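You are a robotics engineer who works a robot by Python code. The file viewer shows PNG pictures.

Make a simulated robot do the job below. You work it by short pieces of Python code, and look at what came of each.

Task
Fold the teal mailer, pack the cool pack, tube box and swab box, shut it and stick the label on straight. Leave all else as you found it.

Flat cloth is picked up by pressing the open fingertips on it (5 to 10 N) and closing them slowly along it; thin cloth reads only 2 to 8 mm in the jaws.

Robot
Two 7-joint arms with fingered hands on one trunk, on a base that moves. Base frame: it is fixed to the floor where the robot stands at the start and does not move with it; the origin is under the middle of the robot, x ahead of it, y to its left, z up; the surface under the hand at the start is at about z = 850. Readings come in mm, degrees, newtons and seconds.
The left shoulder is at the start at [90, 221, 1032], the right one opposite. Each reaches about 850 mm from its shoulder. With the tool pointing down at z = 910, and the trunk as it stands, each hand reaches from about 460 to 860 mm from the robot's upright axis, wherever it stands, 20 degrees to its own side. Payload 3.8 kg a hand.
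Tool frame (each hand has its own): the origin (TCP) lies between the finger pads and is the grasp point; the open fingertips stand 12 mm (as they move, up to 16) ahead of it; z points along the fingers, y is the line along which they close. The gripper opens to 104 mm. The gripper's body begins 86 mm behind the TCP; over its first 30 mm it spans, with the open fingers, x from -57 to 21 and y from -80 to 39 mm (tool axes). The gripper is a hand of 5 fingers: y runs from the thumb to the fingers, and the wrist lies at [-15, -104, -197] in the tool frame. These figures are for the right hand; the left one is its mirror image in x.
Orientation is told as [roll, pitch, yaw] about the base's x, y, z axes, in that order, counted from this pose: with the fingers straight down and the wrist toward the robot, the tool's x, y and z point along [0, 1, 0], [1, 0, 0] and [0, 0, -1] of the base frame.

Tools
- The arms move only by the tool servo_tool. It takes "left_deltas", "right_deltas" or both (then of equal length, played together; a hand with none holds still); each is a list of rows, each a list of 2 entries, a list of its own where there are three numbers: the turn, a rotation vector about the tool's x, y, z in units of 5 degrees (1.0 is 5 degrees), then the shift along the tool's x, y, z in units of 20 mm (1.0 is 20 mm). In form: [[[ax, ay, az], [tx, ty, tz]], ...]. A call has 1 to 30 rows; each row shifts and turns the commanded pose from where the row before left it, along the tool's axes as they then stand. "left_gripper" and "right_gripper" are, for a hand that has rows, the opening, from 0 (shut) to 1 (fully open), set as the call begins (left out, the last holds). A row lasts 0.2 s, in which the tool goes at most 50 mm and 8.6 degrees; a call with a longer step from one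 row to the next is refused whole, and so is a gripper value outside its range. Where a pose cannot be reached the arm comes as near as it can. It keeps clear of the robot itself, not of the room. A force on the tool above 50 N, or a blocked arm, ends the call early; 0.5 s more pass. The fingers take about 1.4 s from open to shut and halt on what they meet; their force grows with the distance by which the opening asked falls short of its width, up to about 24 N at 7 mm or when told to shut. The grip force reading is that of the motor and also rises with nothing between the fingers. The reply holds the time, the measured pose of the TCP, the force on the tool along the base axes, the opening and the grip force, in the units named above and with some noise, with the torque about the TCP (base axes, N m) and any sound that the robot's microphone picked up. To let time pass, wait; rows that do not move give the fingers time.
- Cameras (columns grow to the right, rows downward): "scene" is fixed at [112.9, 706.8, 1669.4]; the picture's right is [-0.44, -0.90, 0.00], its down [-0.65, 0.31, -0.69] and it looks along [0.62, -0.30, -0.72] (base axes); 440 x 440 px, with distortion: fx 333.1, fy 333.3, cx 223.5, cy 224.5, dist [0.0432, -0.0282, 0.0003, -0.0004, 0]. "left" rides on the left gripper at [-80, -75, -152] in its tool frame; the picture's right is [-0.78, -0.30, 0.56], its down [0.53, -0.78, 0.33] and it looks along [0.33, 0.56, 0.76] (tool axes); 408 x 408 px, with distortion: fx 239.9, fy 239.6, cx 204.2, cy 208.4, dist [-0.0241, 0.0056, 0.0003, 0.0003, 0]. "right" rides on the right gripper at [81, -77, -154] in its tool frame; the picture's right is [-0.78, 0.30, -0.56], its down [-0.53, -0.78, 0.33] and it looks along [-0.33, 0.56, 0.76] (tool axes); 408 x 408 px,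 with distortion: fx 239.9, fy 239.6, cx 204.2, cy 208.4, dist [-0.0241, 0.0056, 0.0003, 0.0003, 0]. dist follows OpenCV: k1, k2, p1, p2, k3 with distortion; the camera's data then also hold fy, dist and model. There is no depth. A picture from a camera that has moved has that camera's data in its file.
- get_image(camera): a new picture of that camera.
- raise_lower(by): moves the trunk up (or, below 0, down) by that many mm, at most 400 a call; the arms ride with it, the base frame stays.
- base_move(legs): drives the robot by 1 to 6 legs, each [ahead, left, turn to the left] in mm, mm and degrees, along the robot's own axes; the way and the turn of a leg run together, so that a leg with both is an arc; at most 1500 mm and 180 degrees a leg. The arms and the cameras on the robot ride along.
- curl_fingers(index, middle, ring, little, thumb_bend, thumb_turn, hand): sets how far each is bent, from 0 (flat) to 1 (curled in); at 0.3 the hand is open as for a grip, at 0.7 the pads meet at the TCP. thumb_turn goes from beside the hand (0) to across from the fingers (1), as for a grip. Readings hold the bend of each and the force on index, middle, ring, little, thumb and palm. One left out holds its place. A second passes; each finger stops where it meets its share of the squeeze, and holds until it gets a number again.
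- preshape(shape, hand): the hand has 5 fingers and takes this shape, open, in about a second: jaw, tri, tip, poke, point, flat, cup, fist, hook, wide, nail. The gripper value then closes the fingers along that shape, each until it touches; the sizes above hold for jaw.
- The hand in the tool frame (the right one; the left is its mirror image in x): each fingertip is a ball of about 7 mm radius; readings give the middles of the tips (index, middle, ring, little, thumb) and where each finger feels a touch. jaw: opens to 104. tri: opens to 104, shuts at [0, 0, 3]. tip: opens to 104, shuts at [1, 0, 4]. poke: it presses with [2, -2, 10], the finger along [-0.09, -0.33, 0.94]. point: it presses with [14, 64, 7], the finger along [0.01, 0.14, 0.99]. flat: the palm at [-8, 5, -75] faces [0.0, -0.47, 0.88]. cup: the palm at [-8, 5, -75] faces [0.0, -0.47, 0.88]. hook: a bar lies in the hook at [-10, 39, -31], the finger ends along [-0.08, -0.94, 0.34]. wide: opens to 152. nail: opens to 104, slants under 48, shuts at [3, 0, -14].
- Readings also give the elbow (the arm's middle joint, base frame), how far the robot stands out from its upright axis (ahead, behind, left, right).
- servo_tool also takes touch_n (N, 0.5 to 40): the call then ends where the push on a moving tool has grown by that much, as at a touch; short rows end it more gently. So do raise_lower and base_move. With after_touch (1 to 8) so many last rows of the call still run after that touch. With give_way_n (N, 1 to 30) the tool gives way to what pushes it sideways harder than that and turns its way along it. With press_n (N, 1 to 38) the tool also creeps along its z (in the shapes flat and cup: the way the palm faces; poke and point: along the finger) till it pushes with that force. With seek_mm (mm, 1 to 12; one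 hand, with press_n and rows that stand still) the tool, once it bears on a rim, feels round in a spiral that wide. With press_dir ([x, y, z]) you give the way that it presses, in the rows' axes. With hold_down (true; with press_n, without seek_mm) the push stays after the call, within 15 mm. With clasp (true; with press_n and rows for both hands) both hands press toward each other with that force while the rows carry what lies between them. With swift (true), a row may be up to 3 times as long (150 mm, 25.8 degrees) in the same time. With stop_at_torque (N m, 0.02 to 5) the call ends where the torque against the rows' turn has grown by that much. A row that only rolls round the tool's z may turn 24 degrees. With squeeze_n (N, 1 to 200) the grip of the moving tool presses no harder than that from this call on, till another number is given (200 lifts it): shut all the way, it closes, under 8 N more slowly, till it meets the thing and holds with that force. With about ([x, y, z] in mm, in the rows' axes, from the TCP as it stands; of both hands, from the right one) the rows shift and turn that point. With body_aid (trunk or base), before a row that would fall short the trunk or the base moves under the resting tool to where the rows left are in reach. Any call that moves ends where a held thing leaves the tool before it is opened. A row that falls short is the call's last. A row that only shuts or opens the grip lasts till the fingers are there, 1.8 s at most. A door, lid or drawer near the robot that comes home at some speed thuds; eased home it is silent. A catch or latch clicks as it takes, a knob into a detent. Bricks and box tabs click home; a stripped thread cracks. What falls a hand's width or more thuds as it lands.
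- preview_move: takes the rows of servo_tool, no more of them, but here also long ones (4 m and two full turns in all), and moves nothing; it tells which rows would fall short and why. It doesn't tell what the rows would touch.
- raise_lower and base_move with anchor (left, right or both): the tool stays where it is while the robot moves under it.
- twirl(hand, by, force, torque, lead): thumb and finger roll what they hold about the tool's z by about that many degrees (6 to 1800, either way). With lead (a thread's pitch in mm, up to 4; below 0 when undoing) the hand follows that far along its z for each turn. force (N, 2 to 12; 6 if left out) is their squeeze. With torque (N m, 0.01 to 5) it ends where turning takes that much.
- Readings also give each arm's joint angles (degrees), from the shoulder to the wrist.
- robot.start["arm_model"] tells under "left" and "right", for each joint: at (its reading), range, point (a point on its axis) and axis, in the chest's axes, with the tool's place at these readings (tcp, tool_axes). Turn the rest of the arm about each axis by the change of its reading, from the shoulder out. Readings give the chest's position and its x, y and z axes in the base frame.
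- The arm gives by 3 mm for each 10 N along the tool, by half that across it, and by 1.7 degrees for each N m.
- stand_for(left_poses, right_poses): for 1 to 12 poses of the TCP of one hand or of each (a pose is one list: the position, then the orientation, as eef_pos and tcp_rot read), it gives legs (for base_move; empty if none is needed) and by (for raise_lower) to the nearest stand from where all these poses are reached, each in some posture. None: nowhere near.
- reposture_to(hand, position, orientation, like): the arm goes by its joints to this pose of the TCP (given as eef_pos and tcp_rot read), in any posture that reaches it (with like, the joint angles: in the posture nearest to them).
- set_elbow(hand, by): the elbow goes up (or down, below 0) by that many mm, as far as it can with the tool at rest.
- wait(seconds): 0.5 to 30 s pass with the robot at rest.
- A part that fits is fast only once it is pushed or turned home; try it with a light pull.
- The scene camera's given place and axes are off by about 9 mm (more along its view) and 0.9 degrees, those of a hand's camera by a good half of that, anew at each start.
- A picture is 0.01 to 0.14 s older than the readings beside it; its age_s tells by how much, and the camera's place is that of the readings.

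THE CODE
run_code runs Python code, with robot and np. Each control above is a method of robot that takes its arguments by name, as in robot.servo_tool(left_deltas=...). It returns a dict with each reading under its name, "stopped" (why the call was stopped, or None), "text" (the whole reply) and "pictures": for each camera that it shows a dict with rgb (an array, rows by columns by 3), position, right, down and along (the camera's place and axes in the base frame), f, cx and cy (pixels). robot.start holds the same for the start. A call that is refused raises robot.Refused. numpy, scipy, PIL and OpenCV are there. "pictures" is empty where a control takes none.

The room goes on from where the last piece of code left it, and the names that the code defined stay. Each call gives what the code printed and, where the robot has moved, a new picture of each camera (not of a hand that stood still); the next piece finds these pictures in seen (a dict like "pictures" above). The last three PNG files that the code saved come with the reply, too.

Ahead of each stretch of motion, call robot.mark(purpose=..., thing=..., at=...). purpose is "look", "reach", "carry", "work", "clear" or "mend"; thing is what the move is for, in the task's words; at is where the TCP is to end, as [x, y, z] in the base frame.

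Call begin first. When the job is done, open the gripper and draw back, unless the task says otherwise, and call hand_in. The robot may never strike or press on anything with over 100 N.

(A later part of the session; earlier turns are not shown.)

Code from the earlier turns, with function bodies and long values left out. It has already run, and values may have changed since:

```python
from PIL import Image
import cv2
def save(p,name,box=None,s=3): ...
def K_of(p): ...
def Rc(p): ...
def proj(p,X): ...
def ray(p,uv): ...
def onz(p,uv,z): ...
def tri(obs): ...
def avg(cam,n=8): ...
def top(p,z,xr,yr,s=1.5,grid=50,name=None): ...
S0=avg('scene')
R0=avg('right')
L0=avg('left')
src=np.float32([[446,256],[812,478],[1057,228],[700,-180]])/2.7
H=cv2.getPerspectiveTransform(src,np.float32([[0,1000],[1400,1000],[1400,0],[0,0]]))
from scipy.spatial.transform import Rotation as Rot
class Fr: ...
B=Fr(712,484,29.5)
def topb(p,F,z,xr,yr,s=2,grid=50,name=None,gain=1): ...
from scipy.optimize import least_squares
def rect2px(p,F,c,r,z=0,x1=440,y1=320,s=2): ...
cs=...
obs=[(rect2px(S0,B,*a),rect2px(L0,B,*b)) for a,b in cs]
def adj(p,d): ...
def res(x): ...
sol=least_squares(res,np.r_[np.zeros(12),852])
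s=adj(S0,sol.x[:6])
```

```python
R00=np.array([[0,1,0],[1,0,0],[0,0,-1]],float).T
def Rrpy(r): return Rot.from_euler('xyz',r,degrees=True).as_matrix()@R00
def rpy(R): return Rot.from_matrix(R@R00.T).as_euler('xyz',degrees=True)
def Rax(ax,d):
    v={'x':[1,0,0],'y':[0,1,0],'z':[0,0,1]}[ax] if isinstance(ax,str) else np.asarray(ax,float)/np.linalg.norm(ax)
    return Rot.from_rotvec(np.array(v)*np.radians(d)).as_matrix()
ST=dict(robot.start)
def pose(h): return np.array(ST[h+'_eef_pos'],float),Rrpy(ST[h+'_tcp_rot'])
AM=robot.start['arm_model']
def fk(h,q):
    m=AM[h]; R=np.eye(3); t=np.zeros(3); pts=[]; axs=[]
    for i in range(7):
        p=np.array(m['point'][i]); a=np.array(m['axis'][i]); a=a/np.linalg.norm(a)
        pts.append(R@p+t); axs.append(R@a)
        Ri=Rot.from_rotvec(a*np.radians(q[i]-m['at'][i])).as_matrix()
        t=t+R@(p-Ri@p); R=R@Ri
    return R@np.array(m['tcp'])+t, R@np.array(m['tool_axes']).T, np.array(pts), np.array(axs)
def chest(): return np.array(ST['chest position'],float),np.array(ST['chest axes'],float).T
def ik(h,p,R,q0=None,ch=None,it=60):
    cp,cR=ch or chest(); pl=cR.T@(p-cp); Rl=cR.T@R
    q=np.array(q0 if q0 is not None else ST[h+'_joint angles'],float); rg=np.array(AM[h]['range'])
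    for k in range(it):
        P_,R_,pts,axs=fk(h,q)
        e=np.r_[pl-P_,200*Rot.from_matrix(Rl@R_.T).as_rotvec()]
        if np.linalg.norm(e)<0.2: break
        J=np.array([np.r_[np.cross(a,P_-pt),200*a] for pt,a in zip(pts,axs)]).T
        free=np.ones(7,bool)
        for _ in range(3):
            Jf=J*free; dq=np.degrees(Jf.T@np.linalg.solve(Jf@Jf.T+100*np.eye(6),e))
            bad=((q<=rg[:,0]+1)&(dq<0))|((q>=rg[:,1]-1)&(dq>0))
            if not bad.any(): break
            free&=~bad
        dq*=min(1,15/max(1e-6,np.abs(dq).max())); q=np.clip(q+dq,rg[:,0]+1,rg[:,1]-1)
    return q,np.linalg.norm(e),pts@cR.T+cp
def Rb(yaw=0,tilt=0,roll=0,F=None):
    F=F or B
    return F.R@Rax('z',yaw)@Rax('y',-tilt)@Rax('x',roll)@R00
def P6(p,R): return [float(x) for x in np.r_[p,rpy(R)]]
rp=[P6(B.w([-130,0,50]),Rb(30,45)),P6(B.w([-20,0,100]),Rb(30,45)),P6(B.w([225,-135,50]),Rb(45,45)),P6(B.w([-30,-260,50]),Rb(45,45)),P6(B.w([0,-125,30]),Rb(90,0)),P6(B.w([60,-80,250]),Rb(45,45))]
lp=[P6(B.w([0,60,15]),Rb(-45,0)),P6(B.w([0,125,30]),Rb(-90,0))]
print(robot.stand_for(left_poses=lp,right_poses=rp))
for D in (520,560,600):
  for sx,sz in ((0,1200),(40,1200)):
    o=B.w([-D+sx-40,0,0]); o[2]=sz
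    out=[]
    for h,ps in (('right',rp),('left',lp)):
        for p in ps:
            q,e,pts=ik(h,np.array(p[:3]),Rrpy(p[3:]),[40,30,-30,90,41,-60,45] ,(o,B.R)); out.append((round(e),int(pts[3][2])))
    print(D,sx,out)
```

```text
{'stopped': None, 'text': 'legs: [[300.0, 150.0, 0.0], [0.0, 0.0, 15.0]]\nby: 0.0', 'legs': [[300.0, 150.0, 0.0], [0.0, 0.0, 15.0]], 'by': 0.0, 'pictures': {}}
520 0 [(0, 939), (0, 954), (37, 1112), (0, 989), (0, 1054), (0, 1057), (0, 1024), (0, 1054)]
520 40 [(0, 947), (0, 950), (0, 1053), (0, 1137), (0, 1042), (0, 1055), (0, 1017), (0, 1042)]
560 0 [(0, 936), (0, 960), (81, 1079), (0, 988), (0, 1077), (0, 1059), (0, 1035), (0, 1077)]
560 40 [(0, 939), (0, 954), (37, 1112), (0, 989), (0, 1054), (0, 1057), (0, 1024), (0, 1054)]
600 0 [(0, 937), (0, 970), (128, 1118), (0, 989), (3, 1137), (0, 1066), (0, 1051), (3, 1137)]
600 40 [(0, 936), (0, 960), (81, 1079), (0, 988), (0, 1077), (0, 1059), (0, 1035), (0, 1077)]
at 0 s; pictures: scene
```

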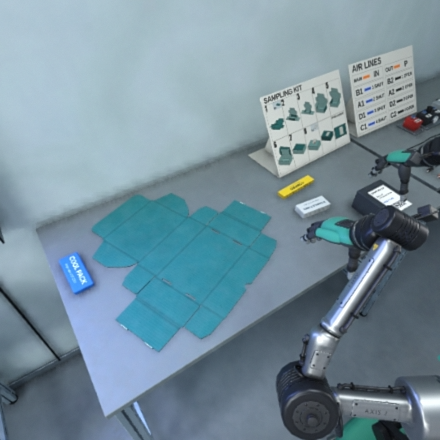

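```python
def upd(r,show=True):
    for k,v in r.items():
        if k not in('pictures','text'): ST[k]=v
    if show: rep(r)
    return r
def rep(r=None,hs=('left','right')):
    if r is not None and r.get('stopped'): print('STOPPED:',r['stopped'])
    if r is not None:
        for l in r['text'].split('\n'):
            k=l.split(':')[0]
            if k not in robot.start and k not in('left_touch','right_touch'): print('  |',l[:300])
    for h in hs:
        p,R=pose(h); Rl=B.R.T@R
        print(h[0],'t%.1f'%ST['time'],'B',np.round(B.l(p),1),'rpy',np.round(rpy(Rl),1),'F',np.round(B.R.T@np.array(ST[h+'_ft_force']),1),'w',ST[h+'_grip_width'],'ff',ST[h+'_finger forces'],'elb z',ST[h+'_elbow'][2])
robot.mark(purpose='reach',thing='teal mailer',at=[760,445,1175])
r=upd(robot.raise_lower(by=130))
print(r['text'])
R1=avg('right',4); L1=avg('left',4); S1=avg('scene',4)
```

```text
l t2.1 B [-346.4  -50.3  356.2] rpy [  0.    0.2 -29.6] F [ 0.1 -0.3 -0.2] w 103.8 ff [0.1, 0.0, 0.0, 0.0, 0.0, 0.0] elb z 1154.3
r t2.1 B [-369.9 -413.7  320.7] rpy [  0.    0.4 -29.5] F [ 0.  -1.2 -0.3] w 103.4 ff [0.1, 0.0, 0.0, 0.1, 0.1, 0.2] elb z 1133.7
time: 2.1
left_eef_pos: [435.3, 269.7, 1206.2]
left_tcp_rot: [0.0, 0.2, -0.1]
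left_ft_force: [0.2, -0.2, -0.2]
left_moment: [0.0, 0.02, 0.02]
left_grip_width: 103.8
left_gripper_force: 0.1
left_shape: jaw
left_bend: [0.3, 0.3, 0.3, 0.3, 0.3, 0.97]
left_finger forces: [0.1, 0.0, 0.0, 0.0, 0.0, 0.0]
left_fingertips: [[-5.4, 57.4, 3.0], [10.6, 58.5, 4.0], [28.1, 60.5, -0.4], [43.3, 56.7, -18.1], [0.9, -58.6, 2.3]]
left_joint angles: [78.4, 57.5, -24.7, 117.8, 72.4, -114.5, 40.7]
left_elbow: [208.2, 461.9, 1154.3]
right_eef_pos: [593.8, -58.2, 1170.7]
right_tcp_rot: [0.0, 0.4, 0.0]
right_ft_force: [0.6, -1.0, -0.3]
right_moment: [0.03, -0.01, 0.03]
right_grip_width: 103.4
right_gripper_force: 0.1
right_shape: jaw
right_bend: [0.3, 0.3, 0.3, 0.3, 0.3, 0.97]
right_finger forces: [0.1, 0.0, 0.0, 0.1, 0.1, 0.2]
right_fingertips: [[6.2, 58.6, 2.8], [-10.8, 59.1, 4.1], [-28.9, 59.2, 0.2], [-42.5, 57.5, -18.9], [-0.4, -58.3, 2.2]]
right_joint angles: [82.5, 7.0, -33.6, 81.3, 27.5, -111.0, 34.2]
right_elbow: [328.9, -241.9, 1133.7]
trunk travel left (down, up): [-255.0, 201.0]
robot x, y, heading: [1.7, 0.1, 0.0]
stands out: [671.0, 316.0, 541.0, 311.0]
chest position: [2.2, -1.1, 1183.3]
chest axes: [[0.9941, 0.0, -0.1081], [0.0, 1.0, -0.0001], [0.1081, 0.0001, 0.9941]]
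at 2 s; pictures: scene, right, left
```

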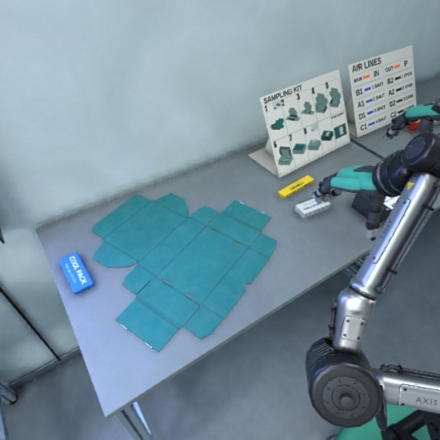

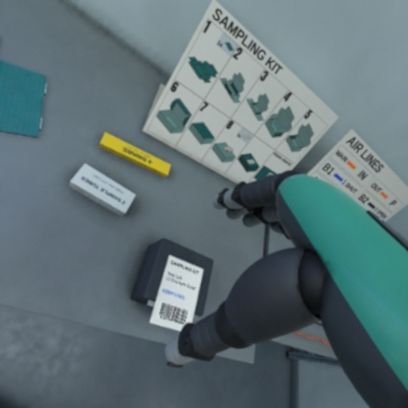

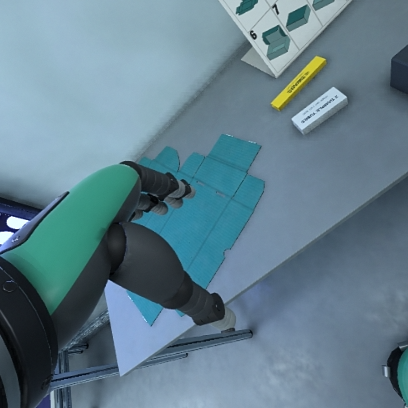

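```python
def leg_to(x,y,h):
    x0,y0,h0=ST['robot x, y, heading']; d=Rax('z',-h0)[:2,:2]@np.array([x-x0,y-y0]); th=np.radians(h-h0)
    if abs(th)>1e-4:
        V=np.array([[np.sin(th)/th,-(1-np.cos(th))/th],[(1-np.cos(th))/th,np.sin(th)/th]]); d=np.linalg.solve(V,d)
    return [float(d[0]),float(d[1]),float(h-h0)]
lg=leg_to(246,216,29.5); print(lg)
r=upd(robot.base_move(legs=[lg]))
print(ST['robot x, y, heading'],ST['stands out'],ST['chest position'])
R2=avg('right',4); L2=avg('left',4); S2=avg('scene',4)
topb(R2,B,-5,(-200,440),(-320,320),2,name='a.png',gain=1.5)
topb(L2,B,-5,(-200,440),(-320,320),2,name='b.png',gain=1.5)
```

```text
[294.4595923811355, 148.21769246933692, 29.5]
l t5.6 B [-101.4  263.   357.9] rpy [-0.1  0.2 -0.2] F [0.7 0.4 1.4] w 103.8 ff [0.0, 0.0, 0.0, 0.0, 0.0, 0.0] elb z 1151.3
r t5.6 B [ 58.4 -65.7 322.9] rpy [-0.1  0.2 -0.3] F [ 0.  -0.1  1. ] w 103.4 ff [0.1, 0.1, 0.0, 0.0, 0.0, 0.1] elb z 1136.0
[251.2, 215.1, 29.4] [670.0, 360.0, 541.0, 362.0] [250.4, 216.7, 1183.3]
at 6 s; pictures: scene, right, left, a.png, b.png
```

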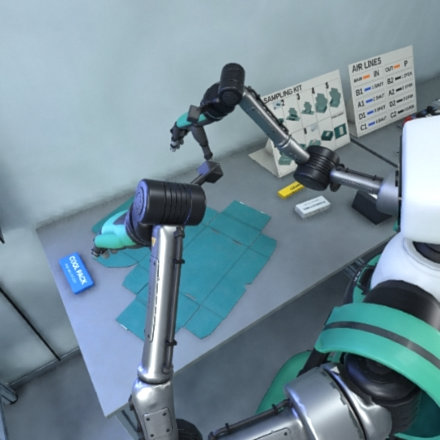

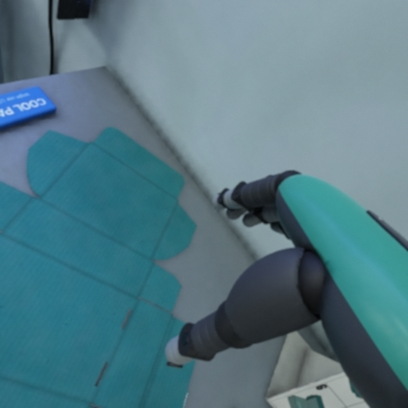

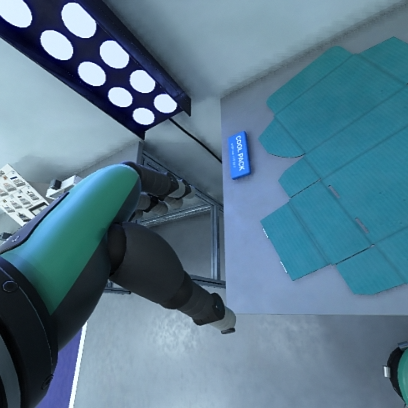

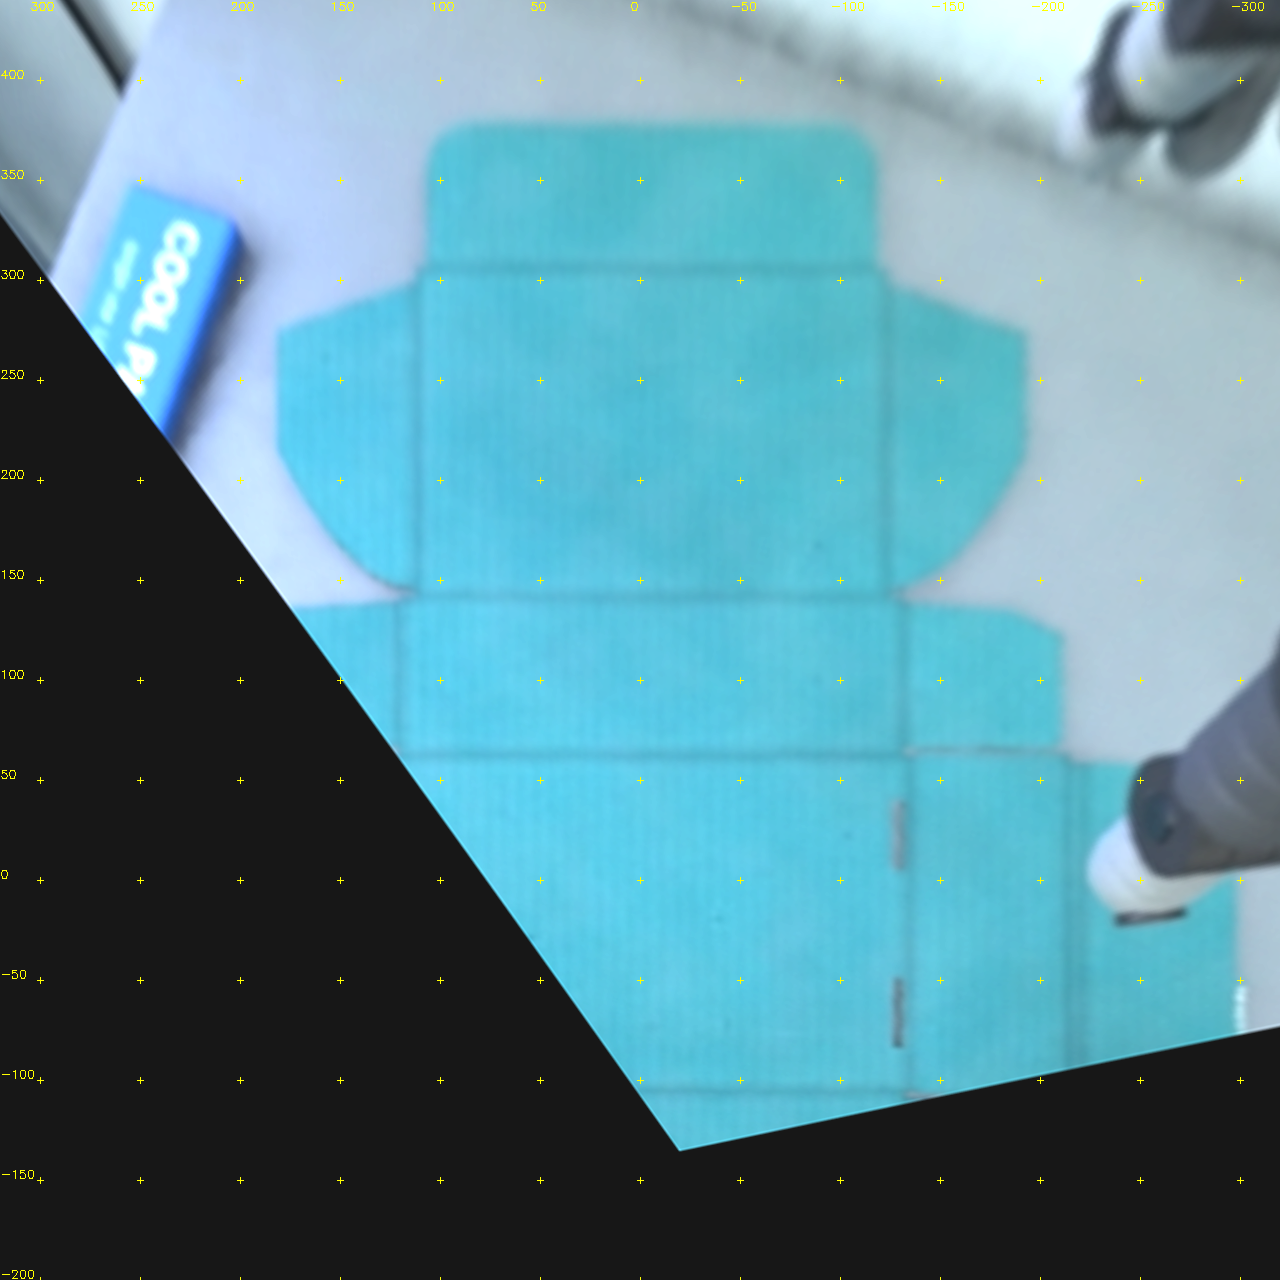

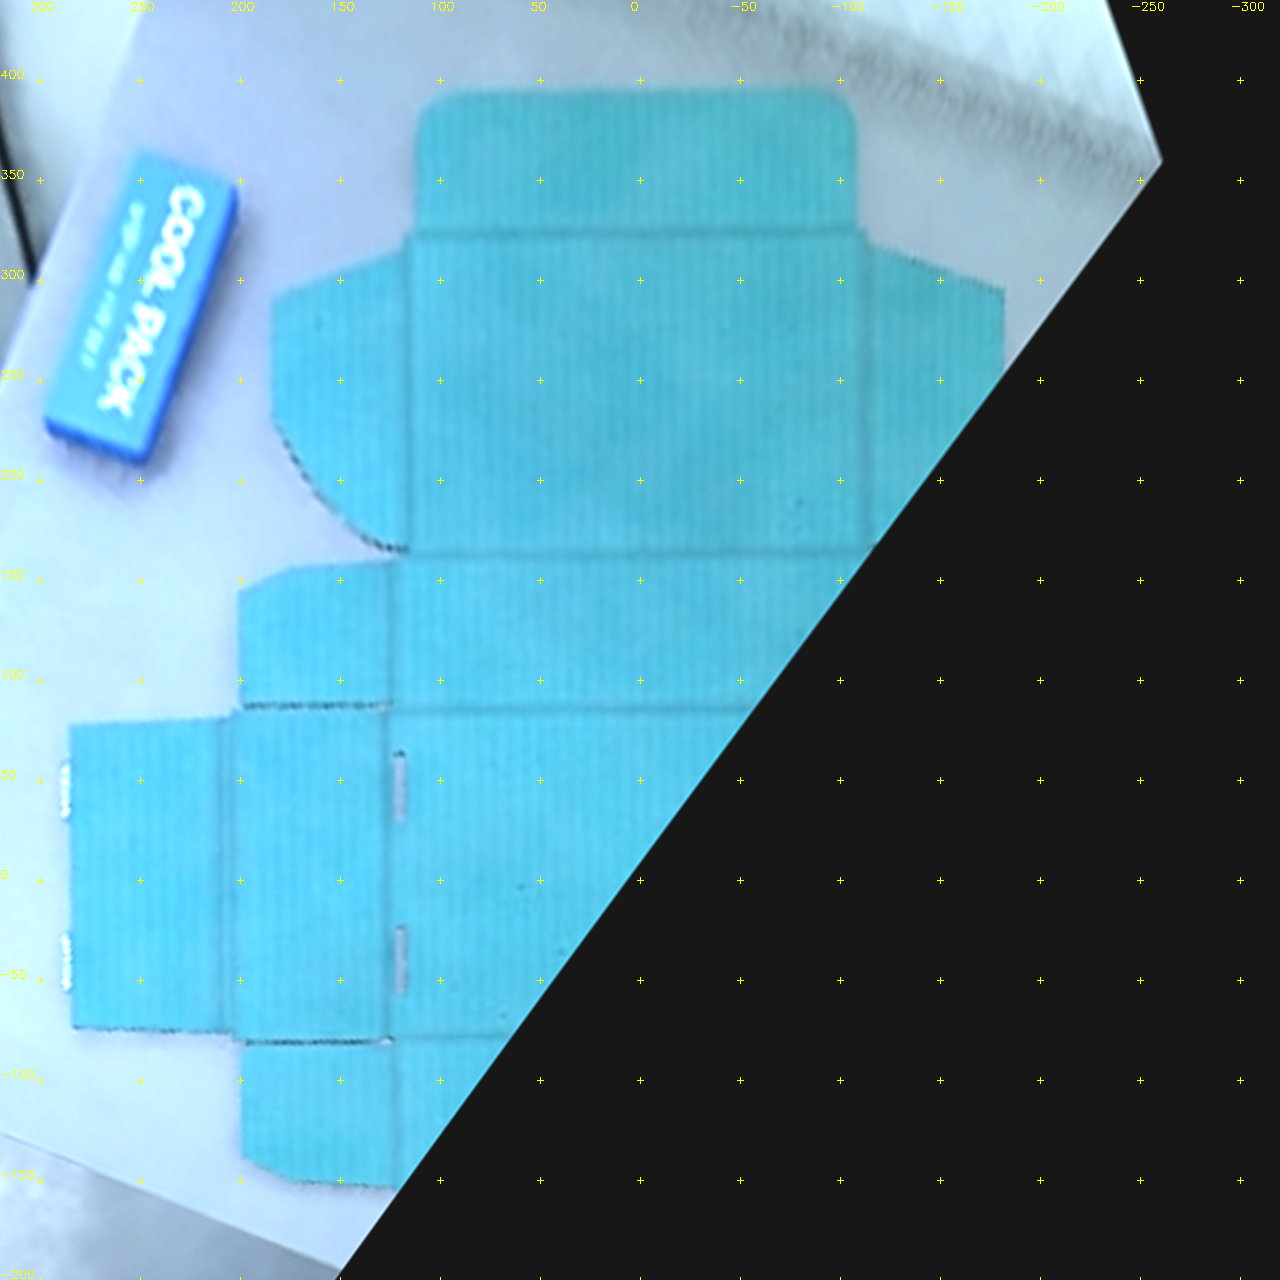

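```python
CAL={'scene':np.zeros(6),'left':np.zeros(6),'right':np.zeros(6)}
def cal(p,cam,d=None):
    d=CAL[cam] if d is None else d
    q=dict(p); M=Rc(p)
    q['position']=p['position']+M.T@d[:3]
    M=Rot.from_rotvec(np.radians(d[3:6])).as_matrix()@M
    q['right'],q['down'],q['along']=M; return q
DN=['W','S','E','HB','LD','TK','LW','DU','EA','HF','SO','SI','IW','TW','SL','DC']
D0=dict(W=83.5,S=129,E=125,HB=163,LD=327,TK=401,LW=116,DU=188,EA=204,HF=163,SO=210,SI=291,IW=78,TW=113,SL=122,DC=296)
def mp(D,n):
    sg=1 if n[0]=='l' else -1; k=n[1:]
    return {'bk':(D['W'],sg*D['E']),'fr':(-D['W'],sg*D['E']),'tk':(D['LD'],sg*D['TW']),'du':(D['DC'],sg*D['DU']),'ib':(D['IW'],sg*D['SI']),'if':(-D['IW'],sg*D['SI']),'s1':(44,sg*D['SL']),'s2':(-44,sg*D['SL']),'hb':(D['HB'],sg*(D['E']+D['LW'])/2),'no':(-D['HF'],0)}[k]
clk=[(S0,'scene',0,{'rbk':(890,716),'rfr':(888,1047),'rib':(1223,724),'rif':(1220,1036),'lif':(58,1037),'lib':(58,729),'rno':(638,1204),'rtk':(868,226),'rdu':(1018,290),'ldu':(267,293),'rs1':(886,792),'rs2':(885,966),'ls1':(396,791),'ls2':(396,966),'lbk':(389,712),'lfr':(389,1048),'ltk':(413,230)}),
(L0,'left',0,{'rbk':(899,722),'rfr':(903,1045),'rib':(1221,729),'rif':(1220,1031),'lif':(106,1046),'rno':(662,1201),'rtk':(872,257),'rdu':(1018,311),'rs1':(894,797),'rs2':(894,968)}),
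(R2,'right',-5,{'rbk':(905,755),'rfr':(903,1092),'rtk':(880,269),'rdu':(1028,332),'ldu':(278,331),'ltk':(426,269),'lbk':(400,754),'rs1':(899,835),'rs2':(898,1013)}),
(L2,'left',-5,{'rtk':(858,229),'rdu':(1005,288),'ldu':(271,299),'ltk':(414,234),'lbk':(392,710),'lfr':(395,1038),'ls1':(400,787),'ls2':(401,961),'lib':(70,724),'lif':(72,1027)})]
pobs=[(p,c,n,rect2px(p,B,*v,z=z)) for p,c,z,d in clk for n,v in d.items()]
def unp(x): return {'scene':x[:6],'left':x[6:12],'right':x[12:18]},Fr(x[18],x[19],x[20],x[21]),dict(zip(DN,x[22:]))
def prior(x):
    return list(x[:3]/[5,5,8])+list(x[3:6]/0.6)+list(x[6:9]/[3,3,4])+list(x[9:12]/0.4)+list(x[12:15]/[3,3,4])+list(x[15:18]/0.4)+[(x[21]-852)/10]+list((x[22:38]-np.array([D0[k] for k in DN]))/10)
def res(x):
    C,F,D=unp(x); r=[]
    for p,c,n,uv in pobs: r+=list((proj(cal(p,c,C[c]),F.w([*mp(D,n),0]))-uv)/0.6)
    return r+prior(x)
x0=np.r_[np.zeros(18),712,484,29.5,850,[D0[k] for k in DN]]
sol=least_squares(res,x0); X0=sol.x
C,F,D=unp(X0); print(sol.cost,{k:np.round(v,2) for k,v in C.items()},F.o,F.th,{k:round(v,1) for k,v in D.items()})
cov=np.linalg.inv(sol.jac.T@sol.jac); print(np.round(np.sqrt(np.diag(cov))[:22],2))
ims=[topb(cal(p,c,C[c]),F,0,(-200,440),(-320,320),1) for p,c in((L0,'left'),(L1,'left'),(R0,'right'),(R1,'right'),(L2,'left'),(R2,'right'))]
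Image.fromarray(np.vstack([np.hstack(ims[:3]),np.hstack(ims[3:])])).save('a.png')
```

```text
24.91072388254698 {'scene': array([ 6.73, -1.97, 14.14,  0.18, -0.07,  0.47]), 'left': array([  2.53,   2.16, -14.63,   0.31,  -0.08,  -0.16]), 'right': array([-0.13, -4.22, 10.  , -0.72,  0.02,  0.24])} [707.48174088 475.10792288 849.50600589] 29.928695460525816 {'W': np.float64(82.3), 'S': np.float64(129.0), 'E': np.float64(123.5), 'HB': np.float64(163.0), 'LD': np.float64(320.6), 'TK': np.float64(401.0), 'LW': np.float64(116.0), 'DU': np.float64(184.2), 'EA': np.float64(204.0), 'HF': np.float64(159.2), 'SO': np.float64(210.0), 'SI': np.float64(286.3), 'IW': np.float64(76.0), 'TW': np.float64(111.4), 'SL': np.float64(120.5), 'DC': np.float64(289.7)}
[3.72 3.79 3.02 0.2  0.23 0.19 2.24 2.25 2.47 0.17 0.16 0.15 2.48 2.51
 2.76 0.29 0.27 0.17 2.87 2.53 0.17 2.87]
at 6 s; pictures: a.png
```

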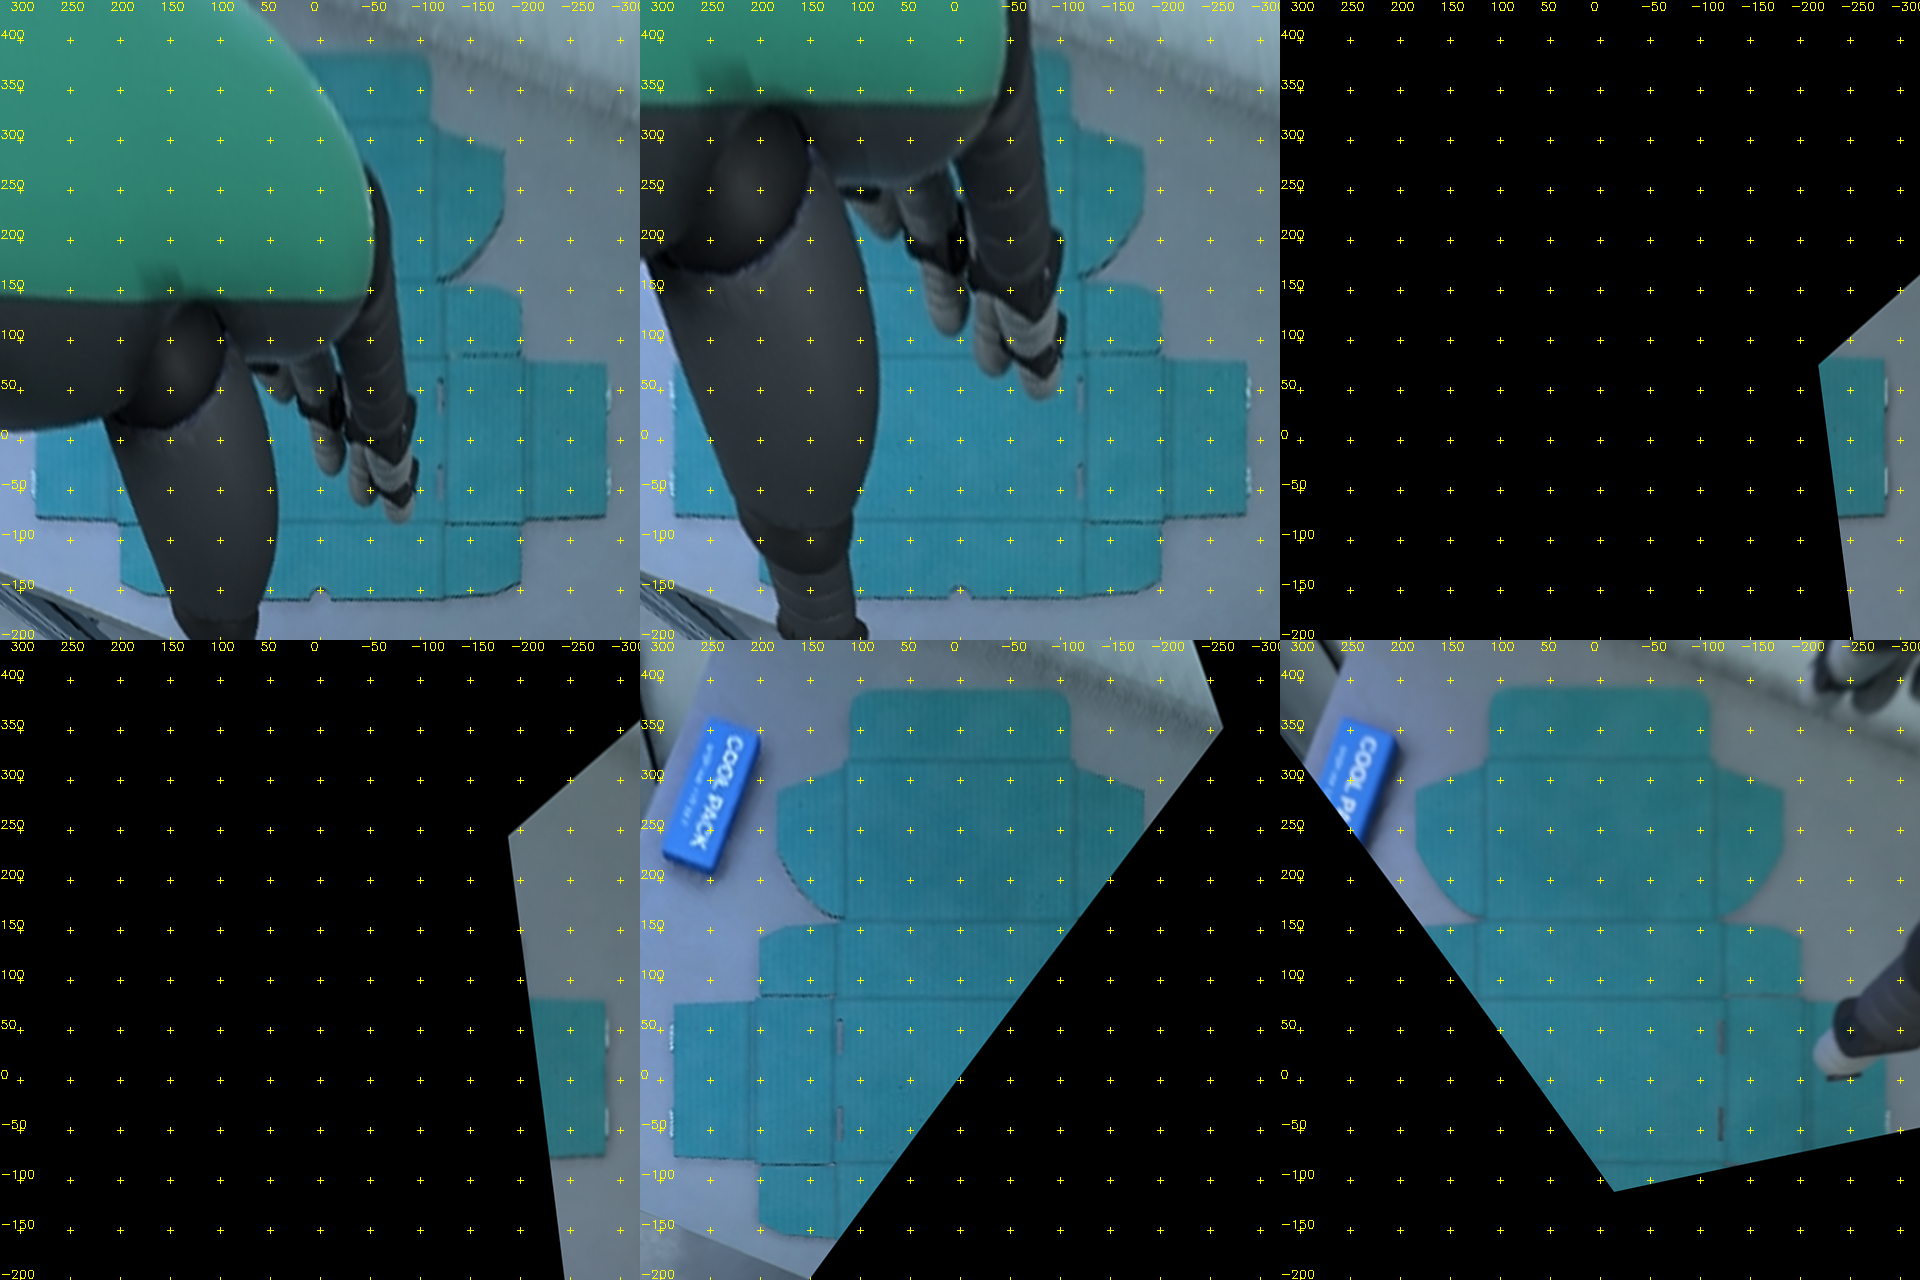

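```python
CAL=C; B=F
def tips(h):
    p,R=pose(h); return np.array(ST[h+'_fingertips'])@R.T+p
def over(p,cam,pts=(),lines=(),box=None,s=3,name=None,rad=None,d=None):
    q=cal(p,cam,d); box=box or (0,0,p['rgb'].shape[1],p['rgb'].shape[0])
    im=np.array(Image.fromarray(p['rgb']).crop(box).resize((int((box[2]-box[0])*s),int((box[3]-box[1])*s)),Image.LANCZOS))
    f=lambda X:(proj(q,X)+0.5-box[:2])*s-0.5
    for X in pts:
        u=f(X); rr=int(rad*q['f']/((X-q['position'])@q['along'])*s) if rad else 3
        if rr>0: cv2.circle(im,tuple(np.round(u).astype(int)),rr,(255,0,0),1,cv2.LINE_AA)
    for L in lines:
        L=np.asarray(L); LL=np.vstack([np.linspace(a,b,8) for a,b in zip(L[:-1],L[1:])])
        if ((LL-q['position'])@q['along']).min()<10: continue
        cv2.polylines(im,[np.round(f(LL)*16).astype(np.int32)],False,(255,60,0),1,cv2.LINE_AA,4)
    if name: Image.fromarray(im).save(name)
    return im
a=over(L2,'left',tips('left'),box=(110,150,260,350),s=5,rad=7); b=over(R2,'right',tips('right'),box=(150,170,300,370),s=5,rad=7)
Image.fromarray(np.hstack([a,b])).save('a.png')
a=over(L2,'left',tips('left'),box=(110,150,260,350),s=5,rad=7,d=np.zeros(6)); b=over(R2,'right',tips('right'),box=(150,170,300,370),s=5,rad=7,d=np.zeros(6))
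Image.fromarray(np.hstack([a,b])).save('b.png')
over(S2,'scene',list(tips('left'))+list(tips('right')),box=(70,50,290,280),s=5,rad=7,name='c.png');
```

```text
at 6 s; pictures: a.png, b.png, c.png
```

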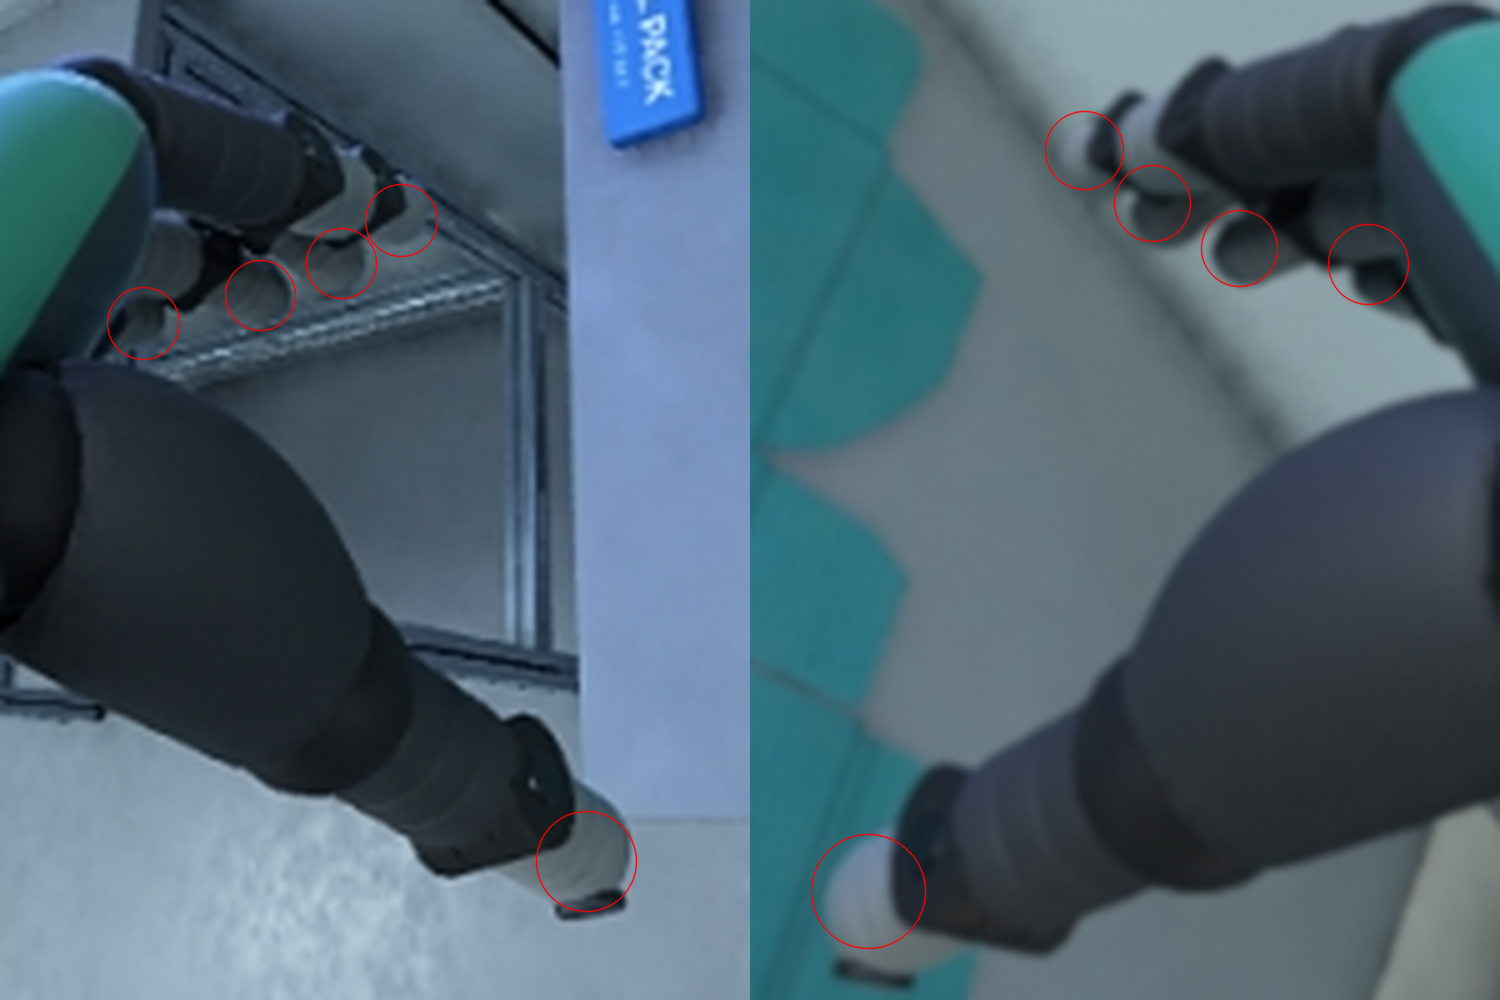

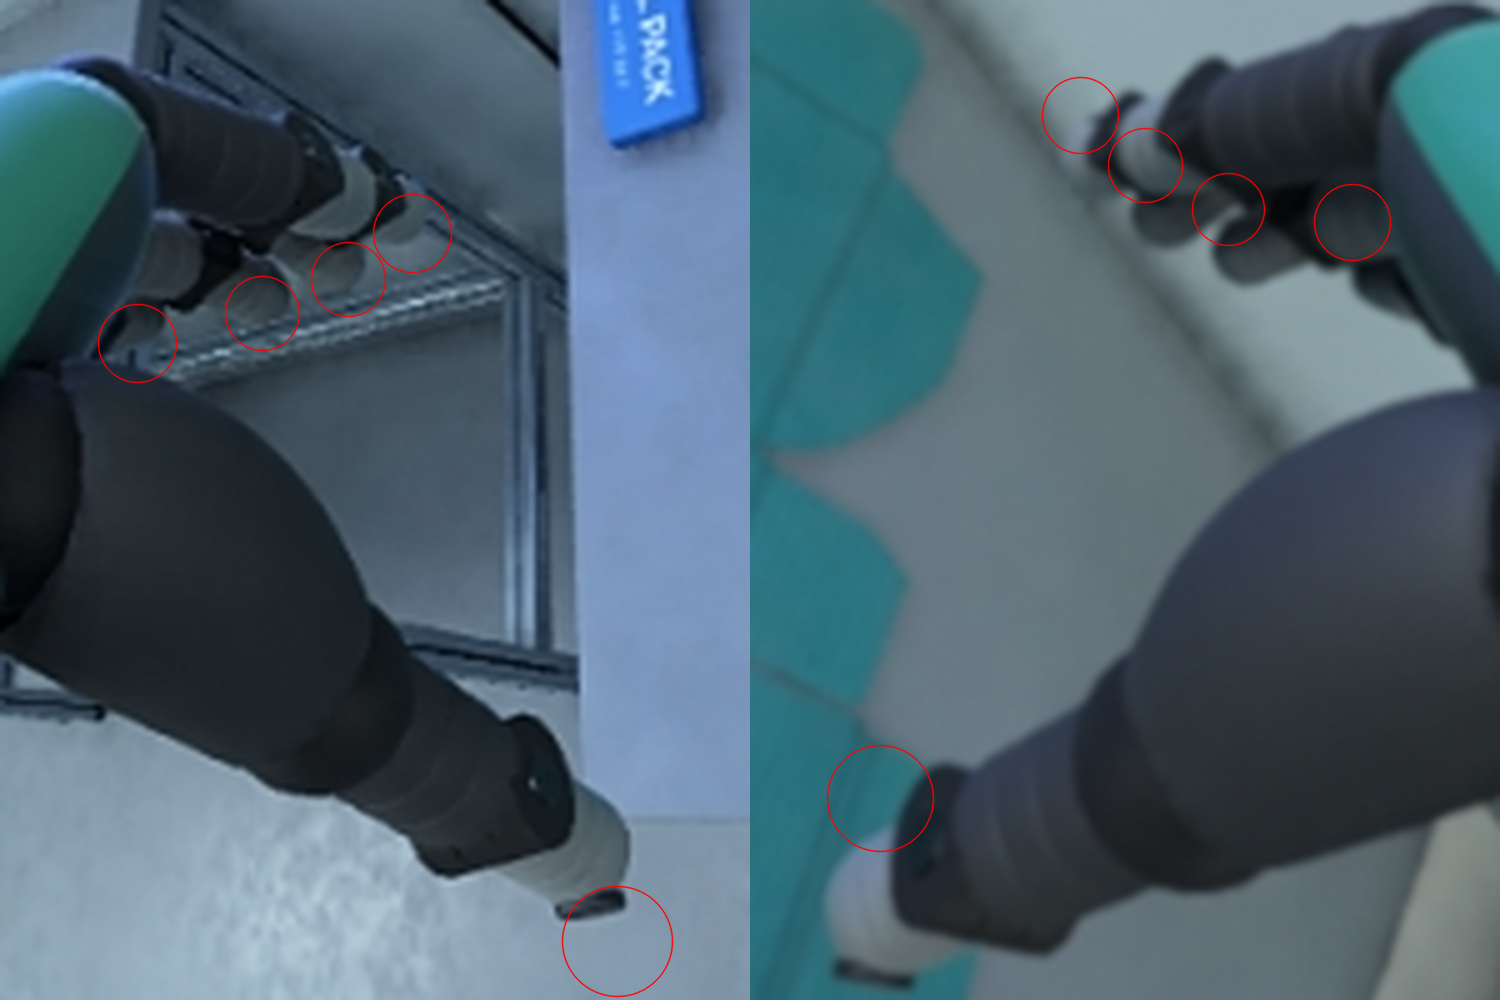

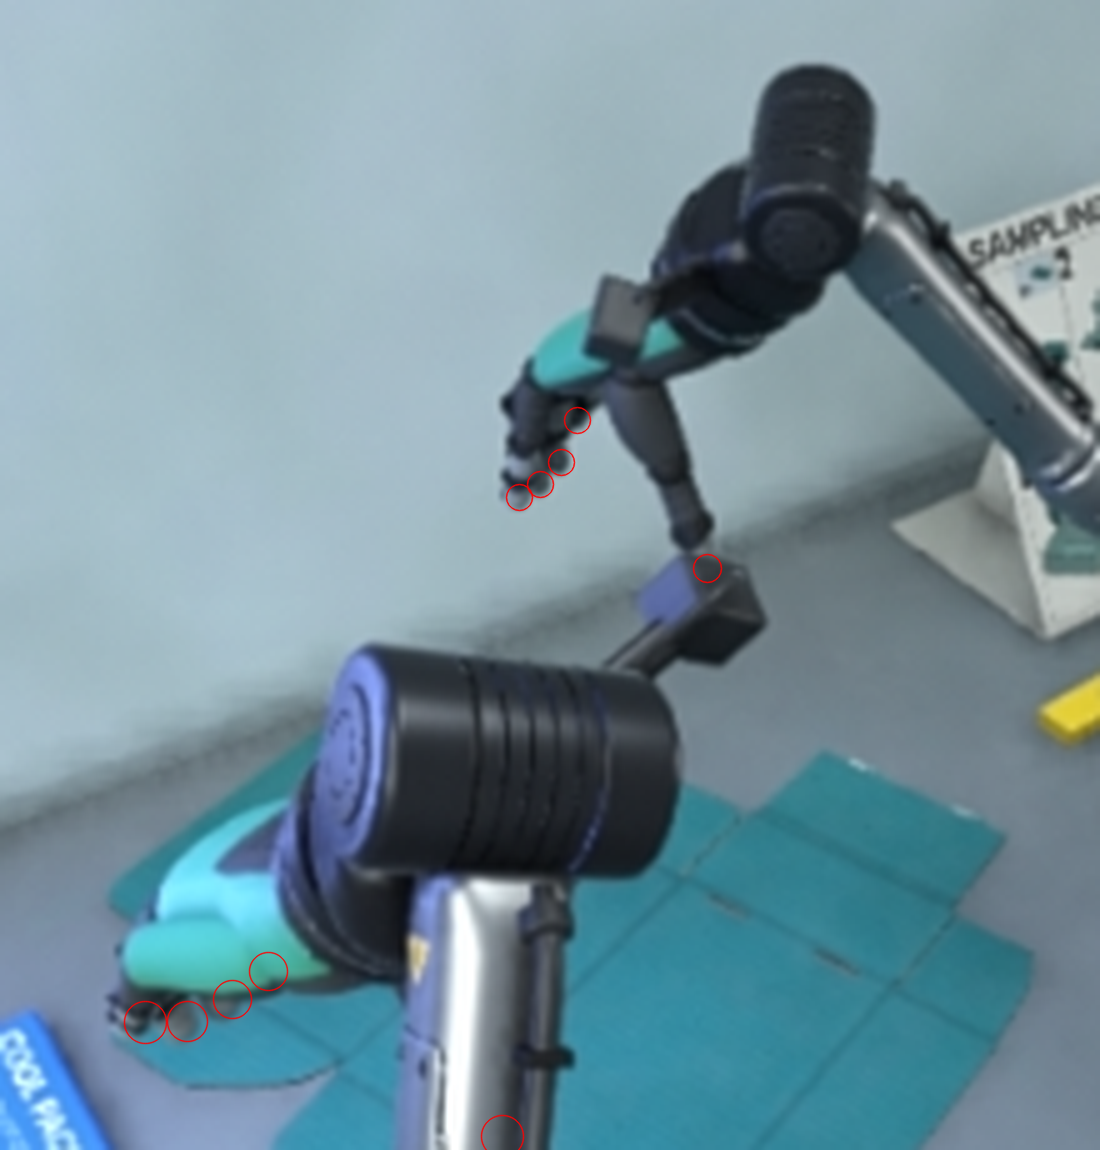

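```python
tl,tr=tips('left'),tips('right')
f5=lambda c,r,x,y:np.array([(c+.5)/5-.5+x,(r+.5)/5-.5+y])
tobs=[(L2,'left',tl[4],f5(586,850,110,150)),(L2,'left',tl[0],f5(398,212,110,150)),(L2,'left',tl[1],f5(334,256,110,150)),(L2,'left',tl[2],f5(258,289,110,150)),
(R2,'right',tr[4],f5(128,913,150,170)),(R2,'right',tr[0],f5(342,155,150,170)),(R2,'right',tr[1],f5(412,215,150,170)),(R2,'right',tr[2],f5(496,253,150,170)),
(S2,'scene',tr[0],f5(518,495,70,50)),(S2,'scene',tr[2],f5(560,462,70,50)),(S2,'scene',tl[1],f5(186,1020,70,50))]
def prior(x):
    return list(x[:3]/[6,6,15])+list(x[3:6]/0.6)+list(x[6:9]/[4,4,12])+list(x[9:12]/0.5)+list(x[12:15]/[4,4,12])+list(x[15:18]/0.5)+[(x[21]-852)/10]+list((x[22:38]-np.array([D0[k] for k in DN]))/10)
def res(x):
    C,F,D=unp(x); r=[]
    for p,c,n,uv in pobs: r+=list((proj(cal(p,c,C[c]),F.w([*mp(D,n),0]))-uv)/0.6)
    for p,c,X,uv in tobs: r+=list((proj(cal(p,c,C[c]),X)-uv)/1.2)
    return r+prior(x)
sol=least_squares(res,X0); X0=sol.x
CAL,B,D=unp(X0); print(sol.cost,{k:np.round(v,2) for k,v in CAL.items()},B.o,B.th,{k:round(float(v),1) for k,v in D.items()})
print(np.round(np.sqrt(np.diag(np.linalg.inv(sol.jac.T@sol.jac)))[:22],2))
from scipy.spatial.transform import Slerp
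def interp(wps,mm=30,deg=6,n=None):
    # wps: list of (p,R), first = start; evenly spaced poses after the start
    c=[0]
    for (p0,R0_),(p1,R1_) in zip(wps[:-1],wps[1:]):
        c.append(c[-1]+max(np.linalg.norm(p1-p0)/mm,np.degrees(Rot.from_matrix(R0_.T@R1_).magnitude())/deg,1e-6))
    n=n or max(1,int(np.ceil(c[-1]-1e-6))); t=np.minimum(np.linspace(0,c[-1],n+1)[1:],c[-1])
    Rs=Slerp(c,Rot.from_matrix([w[1] for w in wps]))(t).as_matrix(); ps=np.array([w[0] for w in wps])
    return [(np.array([np.interp(u,c,ps[:,k]) for k in range(3)]),R) for u,R in zip(t,Rs)]
def torows(start,ps):
    rows=[]; p,R=start
    for p1,R1_ in ps:
        rows.append([[float(v) for v in np.degrees(Rot.from_matrix(R.T@R1_).as_rotvec())/5],[float(v) for v in R.T@(p1-p)/20]]); p,R=p1,R1_
    return rows
Z=[[0,0,0],[0,0,0]]
def plan(l=None,r=None,mm=30,deg=6,still=0):
    W={h:[pose(h)]+list(w) for h,w in(('left',l),('right',r)) if w is not None}
    n=max(len(interp(w,mm,deg)) for w in W.values())
    return {h+'_deltas':torows(w[0],interp(w,n=n,mm=mm,deg=deg))+[Z]*still for h,w in W.items()}
def pv(l=None,r=None,mm=30,deg=6):
    print(robot.preview_move(**plan(l,r,mm,deg))['text'])
def go(l=None,r=None,mm=30,deg=6,still=0,lg=None,rg=None,**kw):
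    a=plan(l,r,mm,deg,still)
    if lg is not None: kw['left_gripper']=lg
    if rg is not None: kw['right_gripper']=rg
    n=len(list(a.values())[0])
    for i in range(0,n,30):
        res_=upd(robot.servo_tool(**{k:v[i:i+30] for k,v in a.items()},**kw),False)
        if res_['stopped']: break
    rep(res_)
    for h,w in(('left',l),('right',r)):
        if w:
            p,R=pose(h); print('  err',h,np.round(B.R.T@(p-w[-1][0]),1),round(np.degrees(Rot.from_matrix(R.T@w[-1][1]).magnitude()),1))
    return res_
def at(pb,R,off=(0,0,0)): return (B.w(pb)-R@np.asarray(off,float),R)
def mark(pu,th,w): robot.mark(purpose=pu,thing=th,at=[float(round(v,1)) for v in w[0]])
wl=at([-5,50,45],Rb(-50,5)); wr=at([-185,-70,45],Rb(10,20))
mark('reach','teal mailer',wr)
r=upd(robot.preshape(shape='nail',hand='right')); print(ST['right_fingertips'],ST['right_bend'])
pv([wl],[wr])
```

```text
35.32829379911234 {'scene': array([19.05, -7.44, 19.07,  0.54,  0.52,  0.29]), 'left': array([  3.09,   3.16, -15.31,   0.32,  -0.12,  -0.15]), 'right': array([-1.33, -7.2 , 11.37, -0.26,  0.07,  0.43])} [706.22307811 474.33922014 849.54696841] 29.93605091666887 {'W': 82.3, 'S': 129.0, 'E': 123.0, 'HB': 163.0, 'LD': 319.7, 'TK': 401.0, 'LW': 116.0, 'DU': 183.5, 'EA': 204.0, 'HF': 159.3, 'SO': 210.0, 'SI': 285.2, 'IW': 76.1, 'TW': 111.0, 'SL': 119.9, 'DC': 288.9}
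[3.26 3.08 2.33 0.18 0.21 0.15 0.76 0.85 1.3  0.13 0.13 0.11 0.89 1.08
 1.17 0.24 0.2  0.13 1.23 1.06 0.11 1.35]
l t6.5 B [-89.4 268.7 358.1] rpy [-0.1  0.2 -0.6] F [ 0.7 -0.8 -0.3] w 103.8 ff [0.0, 0.1, 0.1, 0.1, 0.0, 0.1] elb z 1151.3
r t6.5 B [ 67.1 -62.8 323.7] rpy [-0.1  0.2 -0.7] F [-0.2 -0.5 -0.1] w 103.3 ff [0.0, 0.0, 0.1, 0.0, 0.0, 0.0] elb z 1132.9
[[1.0, 58.2, 2.7], [-8.9, -2.7, -43.2], [-24.8, -7.9, -50.4], [-37.0, -8.9, -56.0], [-0.4, -58.3, 2.2]] [0.31, 0.9, 0.92, 0.92, 0.3, 0.97]
right hand would fall short: row 11, 12, 13, 14 (row 11: joint 4 at its end (1 is at the shoulder); short by 13.0 mm and 1.0 degrees; the last pose is in reach with the trunk moved by 50.0 mm; with body_aid the robot looks for a place from which the rows are in reach)
left fingertips at the last pose, as now bent (base frame): [[730.0, 491.0, 897.0], [737.0, 506.0, 896.0], [743.0, 522.0, 901.0], [744.0, 538.0, 919.0], [622.0, 536.0, 888.0]]
right fingertips at the last pose, as now bent (base frame): [[622.0, 358.0, 912.0], [573.0, 304.0, 934.0], [578.0, 287.0, 939.0], [583.0, 276.0, 944.0], [538.0, 287.0, 873.0]]
at 7 s; pictures: scene
```

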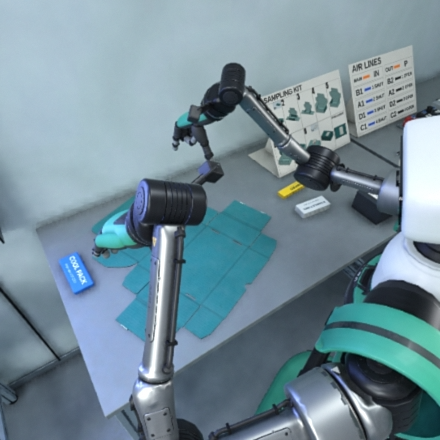

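```python
for pb,y,t in(([-165,-60,50],10,30),([-165,-40,50],0,30),([-165,-60,50],30,30),([-175,-60,20],10,30),([-175,-60,20],10,15),([-175,-30,20],0,15),([-175,-30,20],-15,15),([-140,-60,50],10,45)):
    w=at(pb,Rb(y,t)); q,e,pts=ik('right',*w); print(pb,y,t,np.round(q),round(e,1),np.round(B.l(pts[3])),np.round(B.l(pts[5])))
    print('   ',robot.preview_move(**plan(None,[w]))['text'].split('\n')[0][:200])
```

```text
[-165, -60, 50] 10 30 [ 16.  45. -64. 143. -34. -74.  68.] 14.0 [-440. -409.  111.] [-345.  -97.  157.]
    right hand would fall short: row 10, 11, 12 (row 10: joint 4 at its end (1 is at the shoulder); short by 21.0 mm and 2.0 degrees; the last pose is in reach with the trunk moved by 50.0 mm; with body_a
[-165, -40, 50] 0 30 [ 27.  37. -75. 141. -36. -92.  73.] 0.0 [-395. -374.   98.] [-354.  -55.  169.]
    every row is in reach
[-165, -60, 50] 30 30 [-12.  43. -27. 143.   0. -38.  29.] 17.0 [-533. -408.  109.] [-309. -170.  154.]
    right hand would fall short: row 10, 11, 12 (row 10: joint 4 at its end (1 is at the shoulder); short by 29.0 mm and 3.0 degrees; the last pose is in reach with the trunk moved by 50.0 mm; with body_a
[-175, -60, 20] 10 30 [ 10.  48. -63. 143. -38. -70.  71.] 0.0 [-462. -419.  117.] [-359. -108.  139.]
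    right hand would fall short: row 11, 12 (row 11: joint 4 at its end (1 is at the shoulder); short by 21.0 mm and 2.0 degrees; another posture of the arm reaches the last pose; with body_aid the robot 
[-175, -60, 20] 10 15 [ 16.  42. -56. 143. -12. -81.  58.] 4.7 [-433. -396.  102.] [-319.  -97.  182.]
    every row is in reach
[-175, -30, 20] 0 15 [ 27.  33. -69. 138. -18. -97.  69.] 0.0 [-388. -355.   89.] [-327.  -45.  184.]
    every row is in reach
[-175, -30, 20] -15 15 [  39.   26.  -79.  133.  -17. -114.   85.] 0.1 [-336. -324.  101.] [-326.   -5.  183.]
    every row is in reach
[-140, -60, 50] 10 45 [  8.  48. -61. 139. -55. -62.  80.] 0.0 [-468. -418.  115.] [-347. -112.  116.]
    every row is in reach
at 7 s; pictures: scene
```

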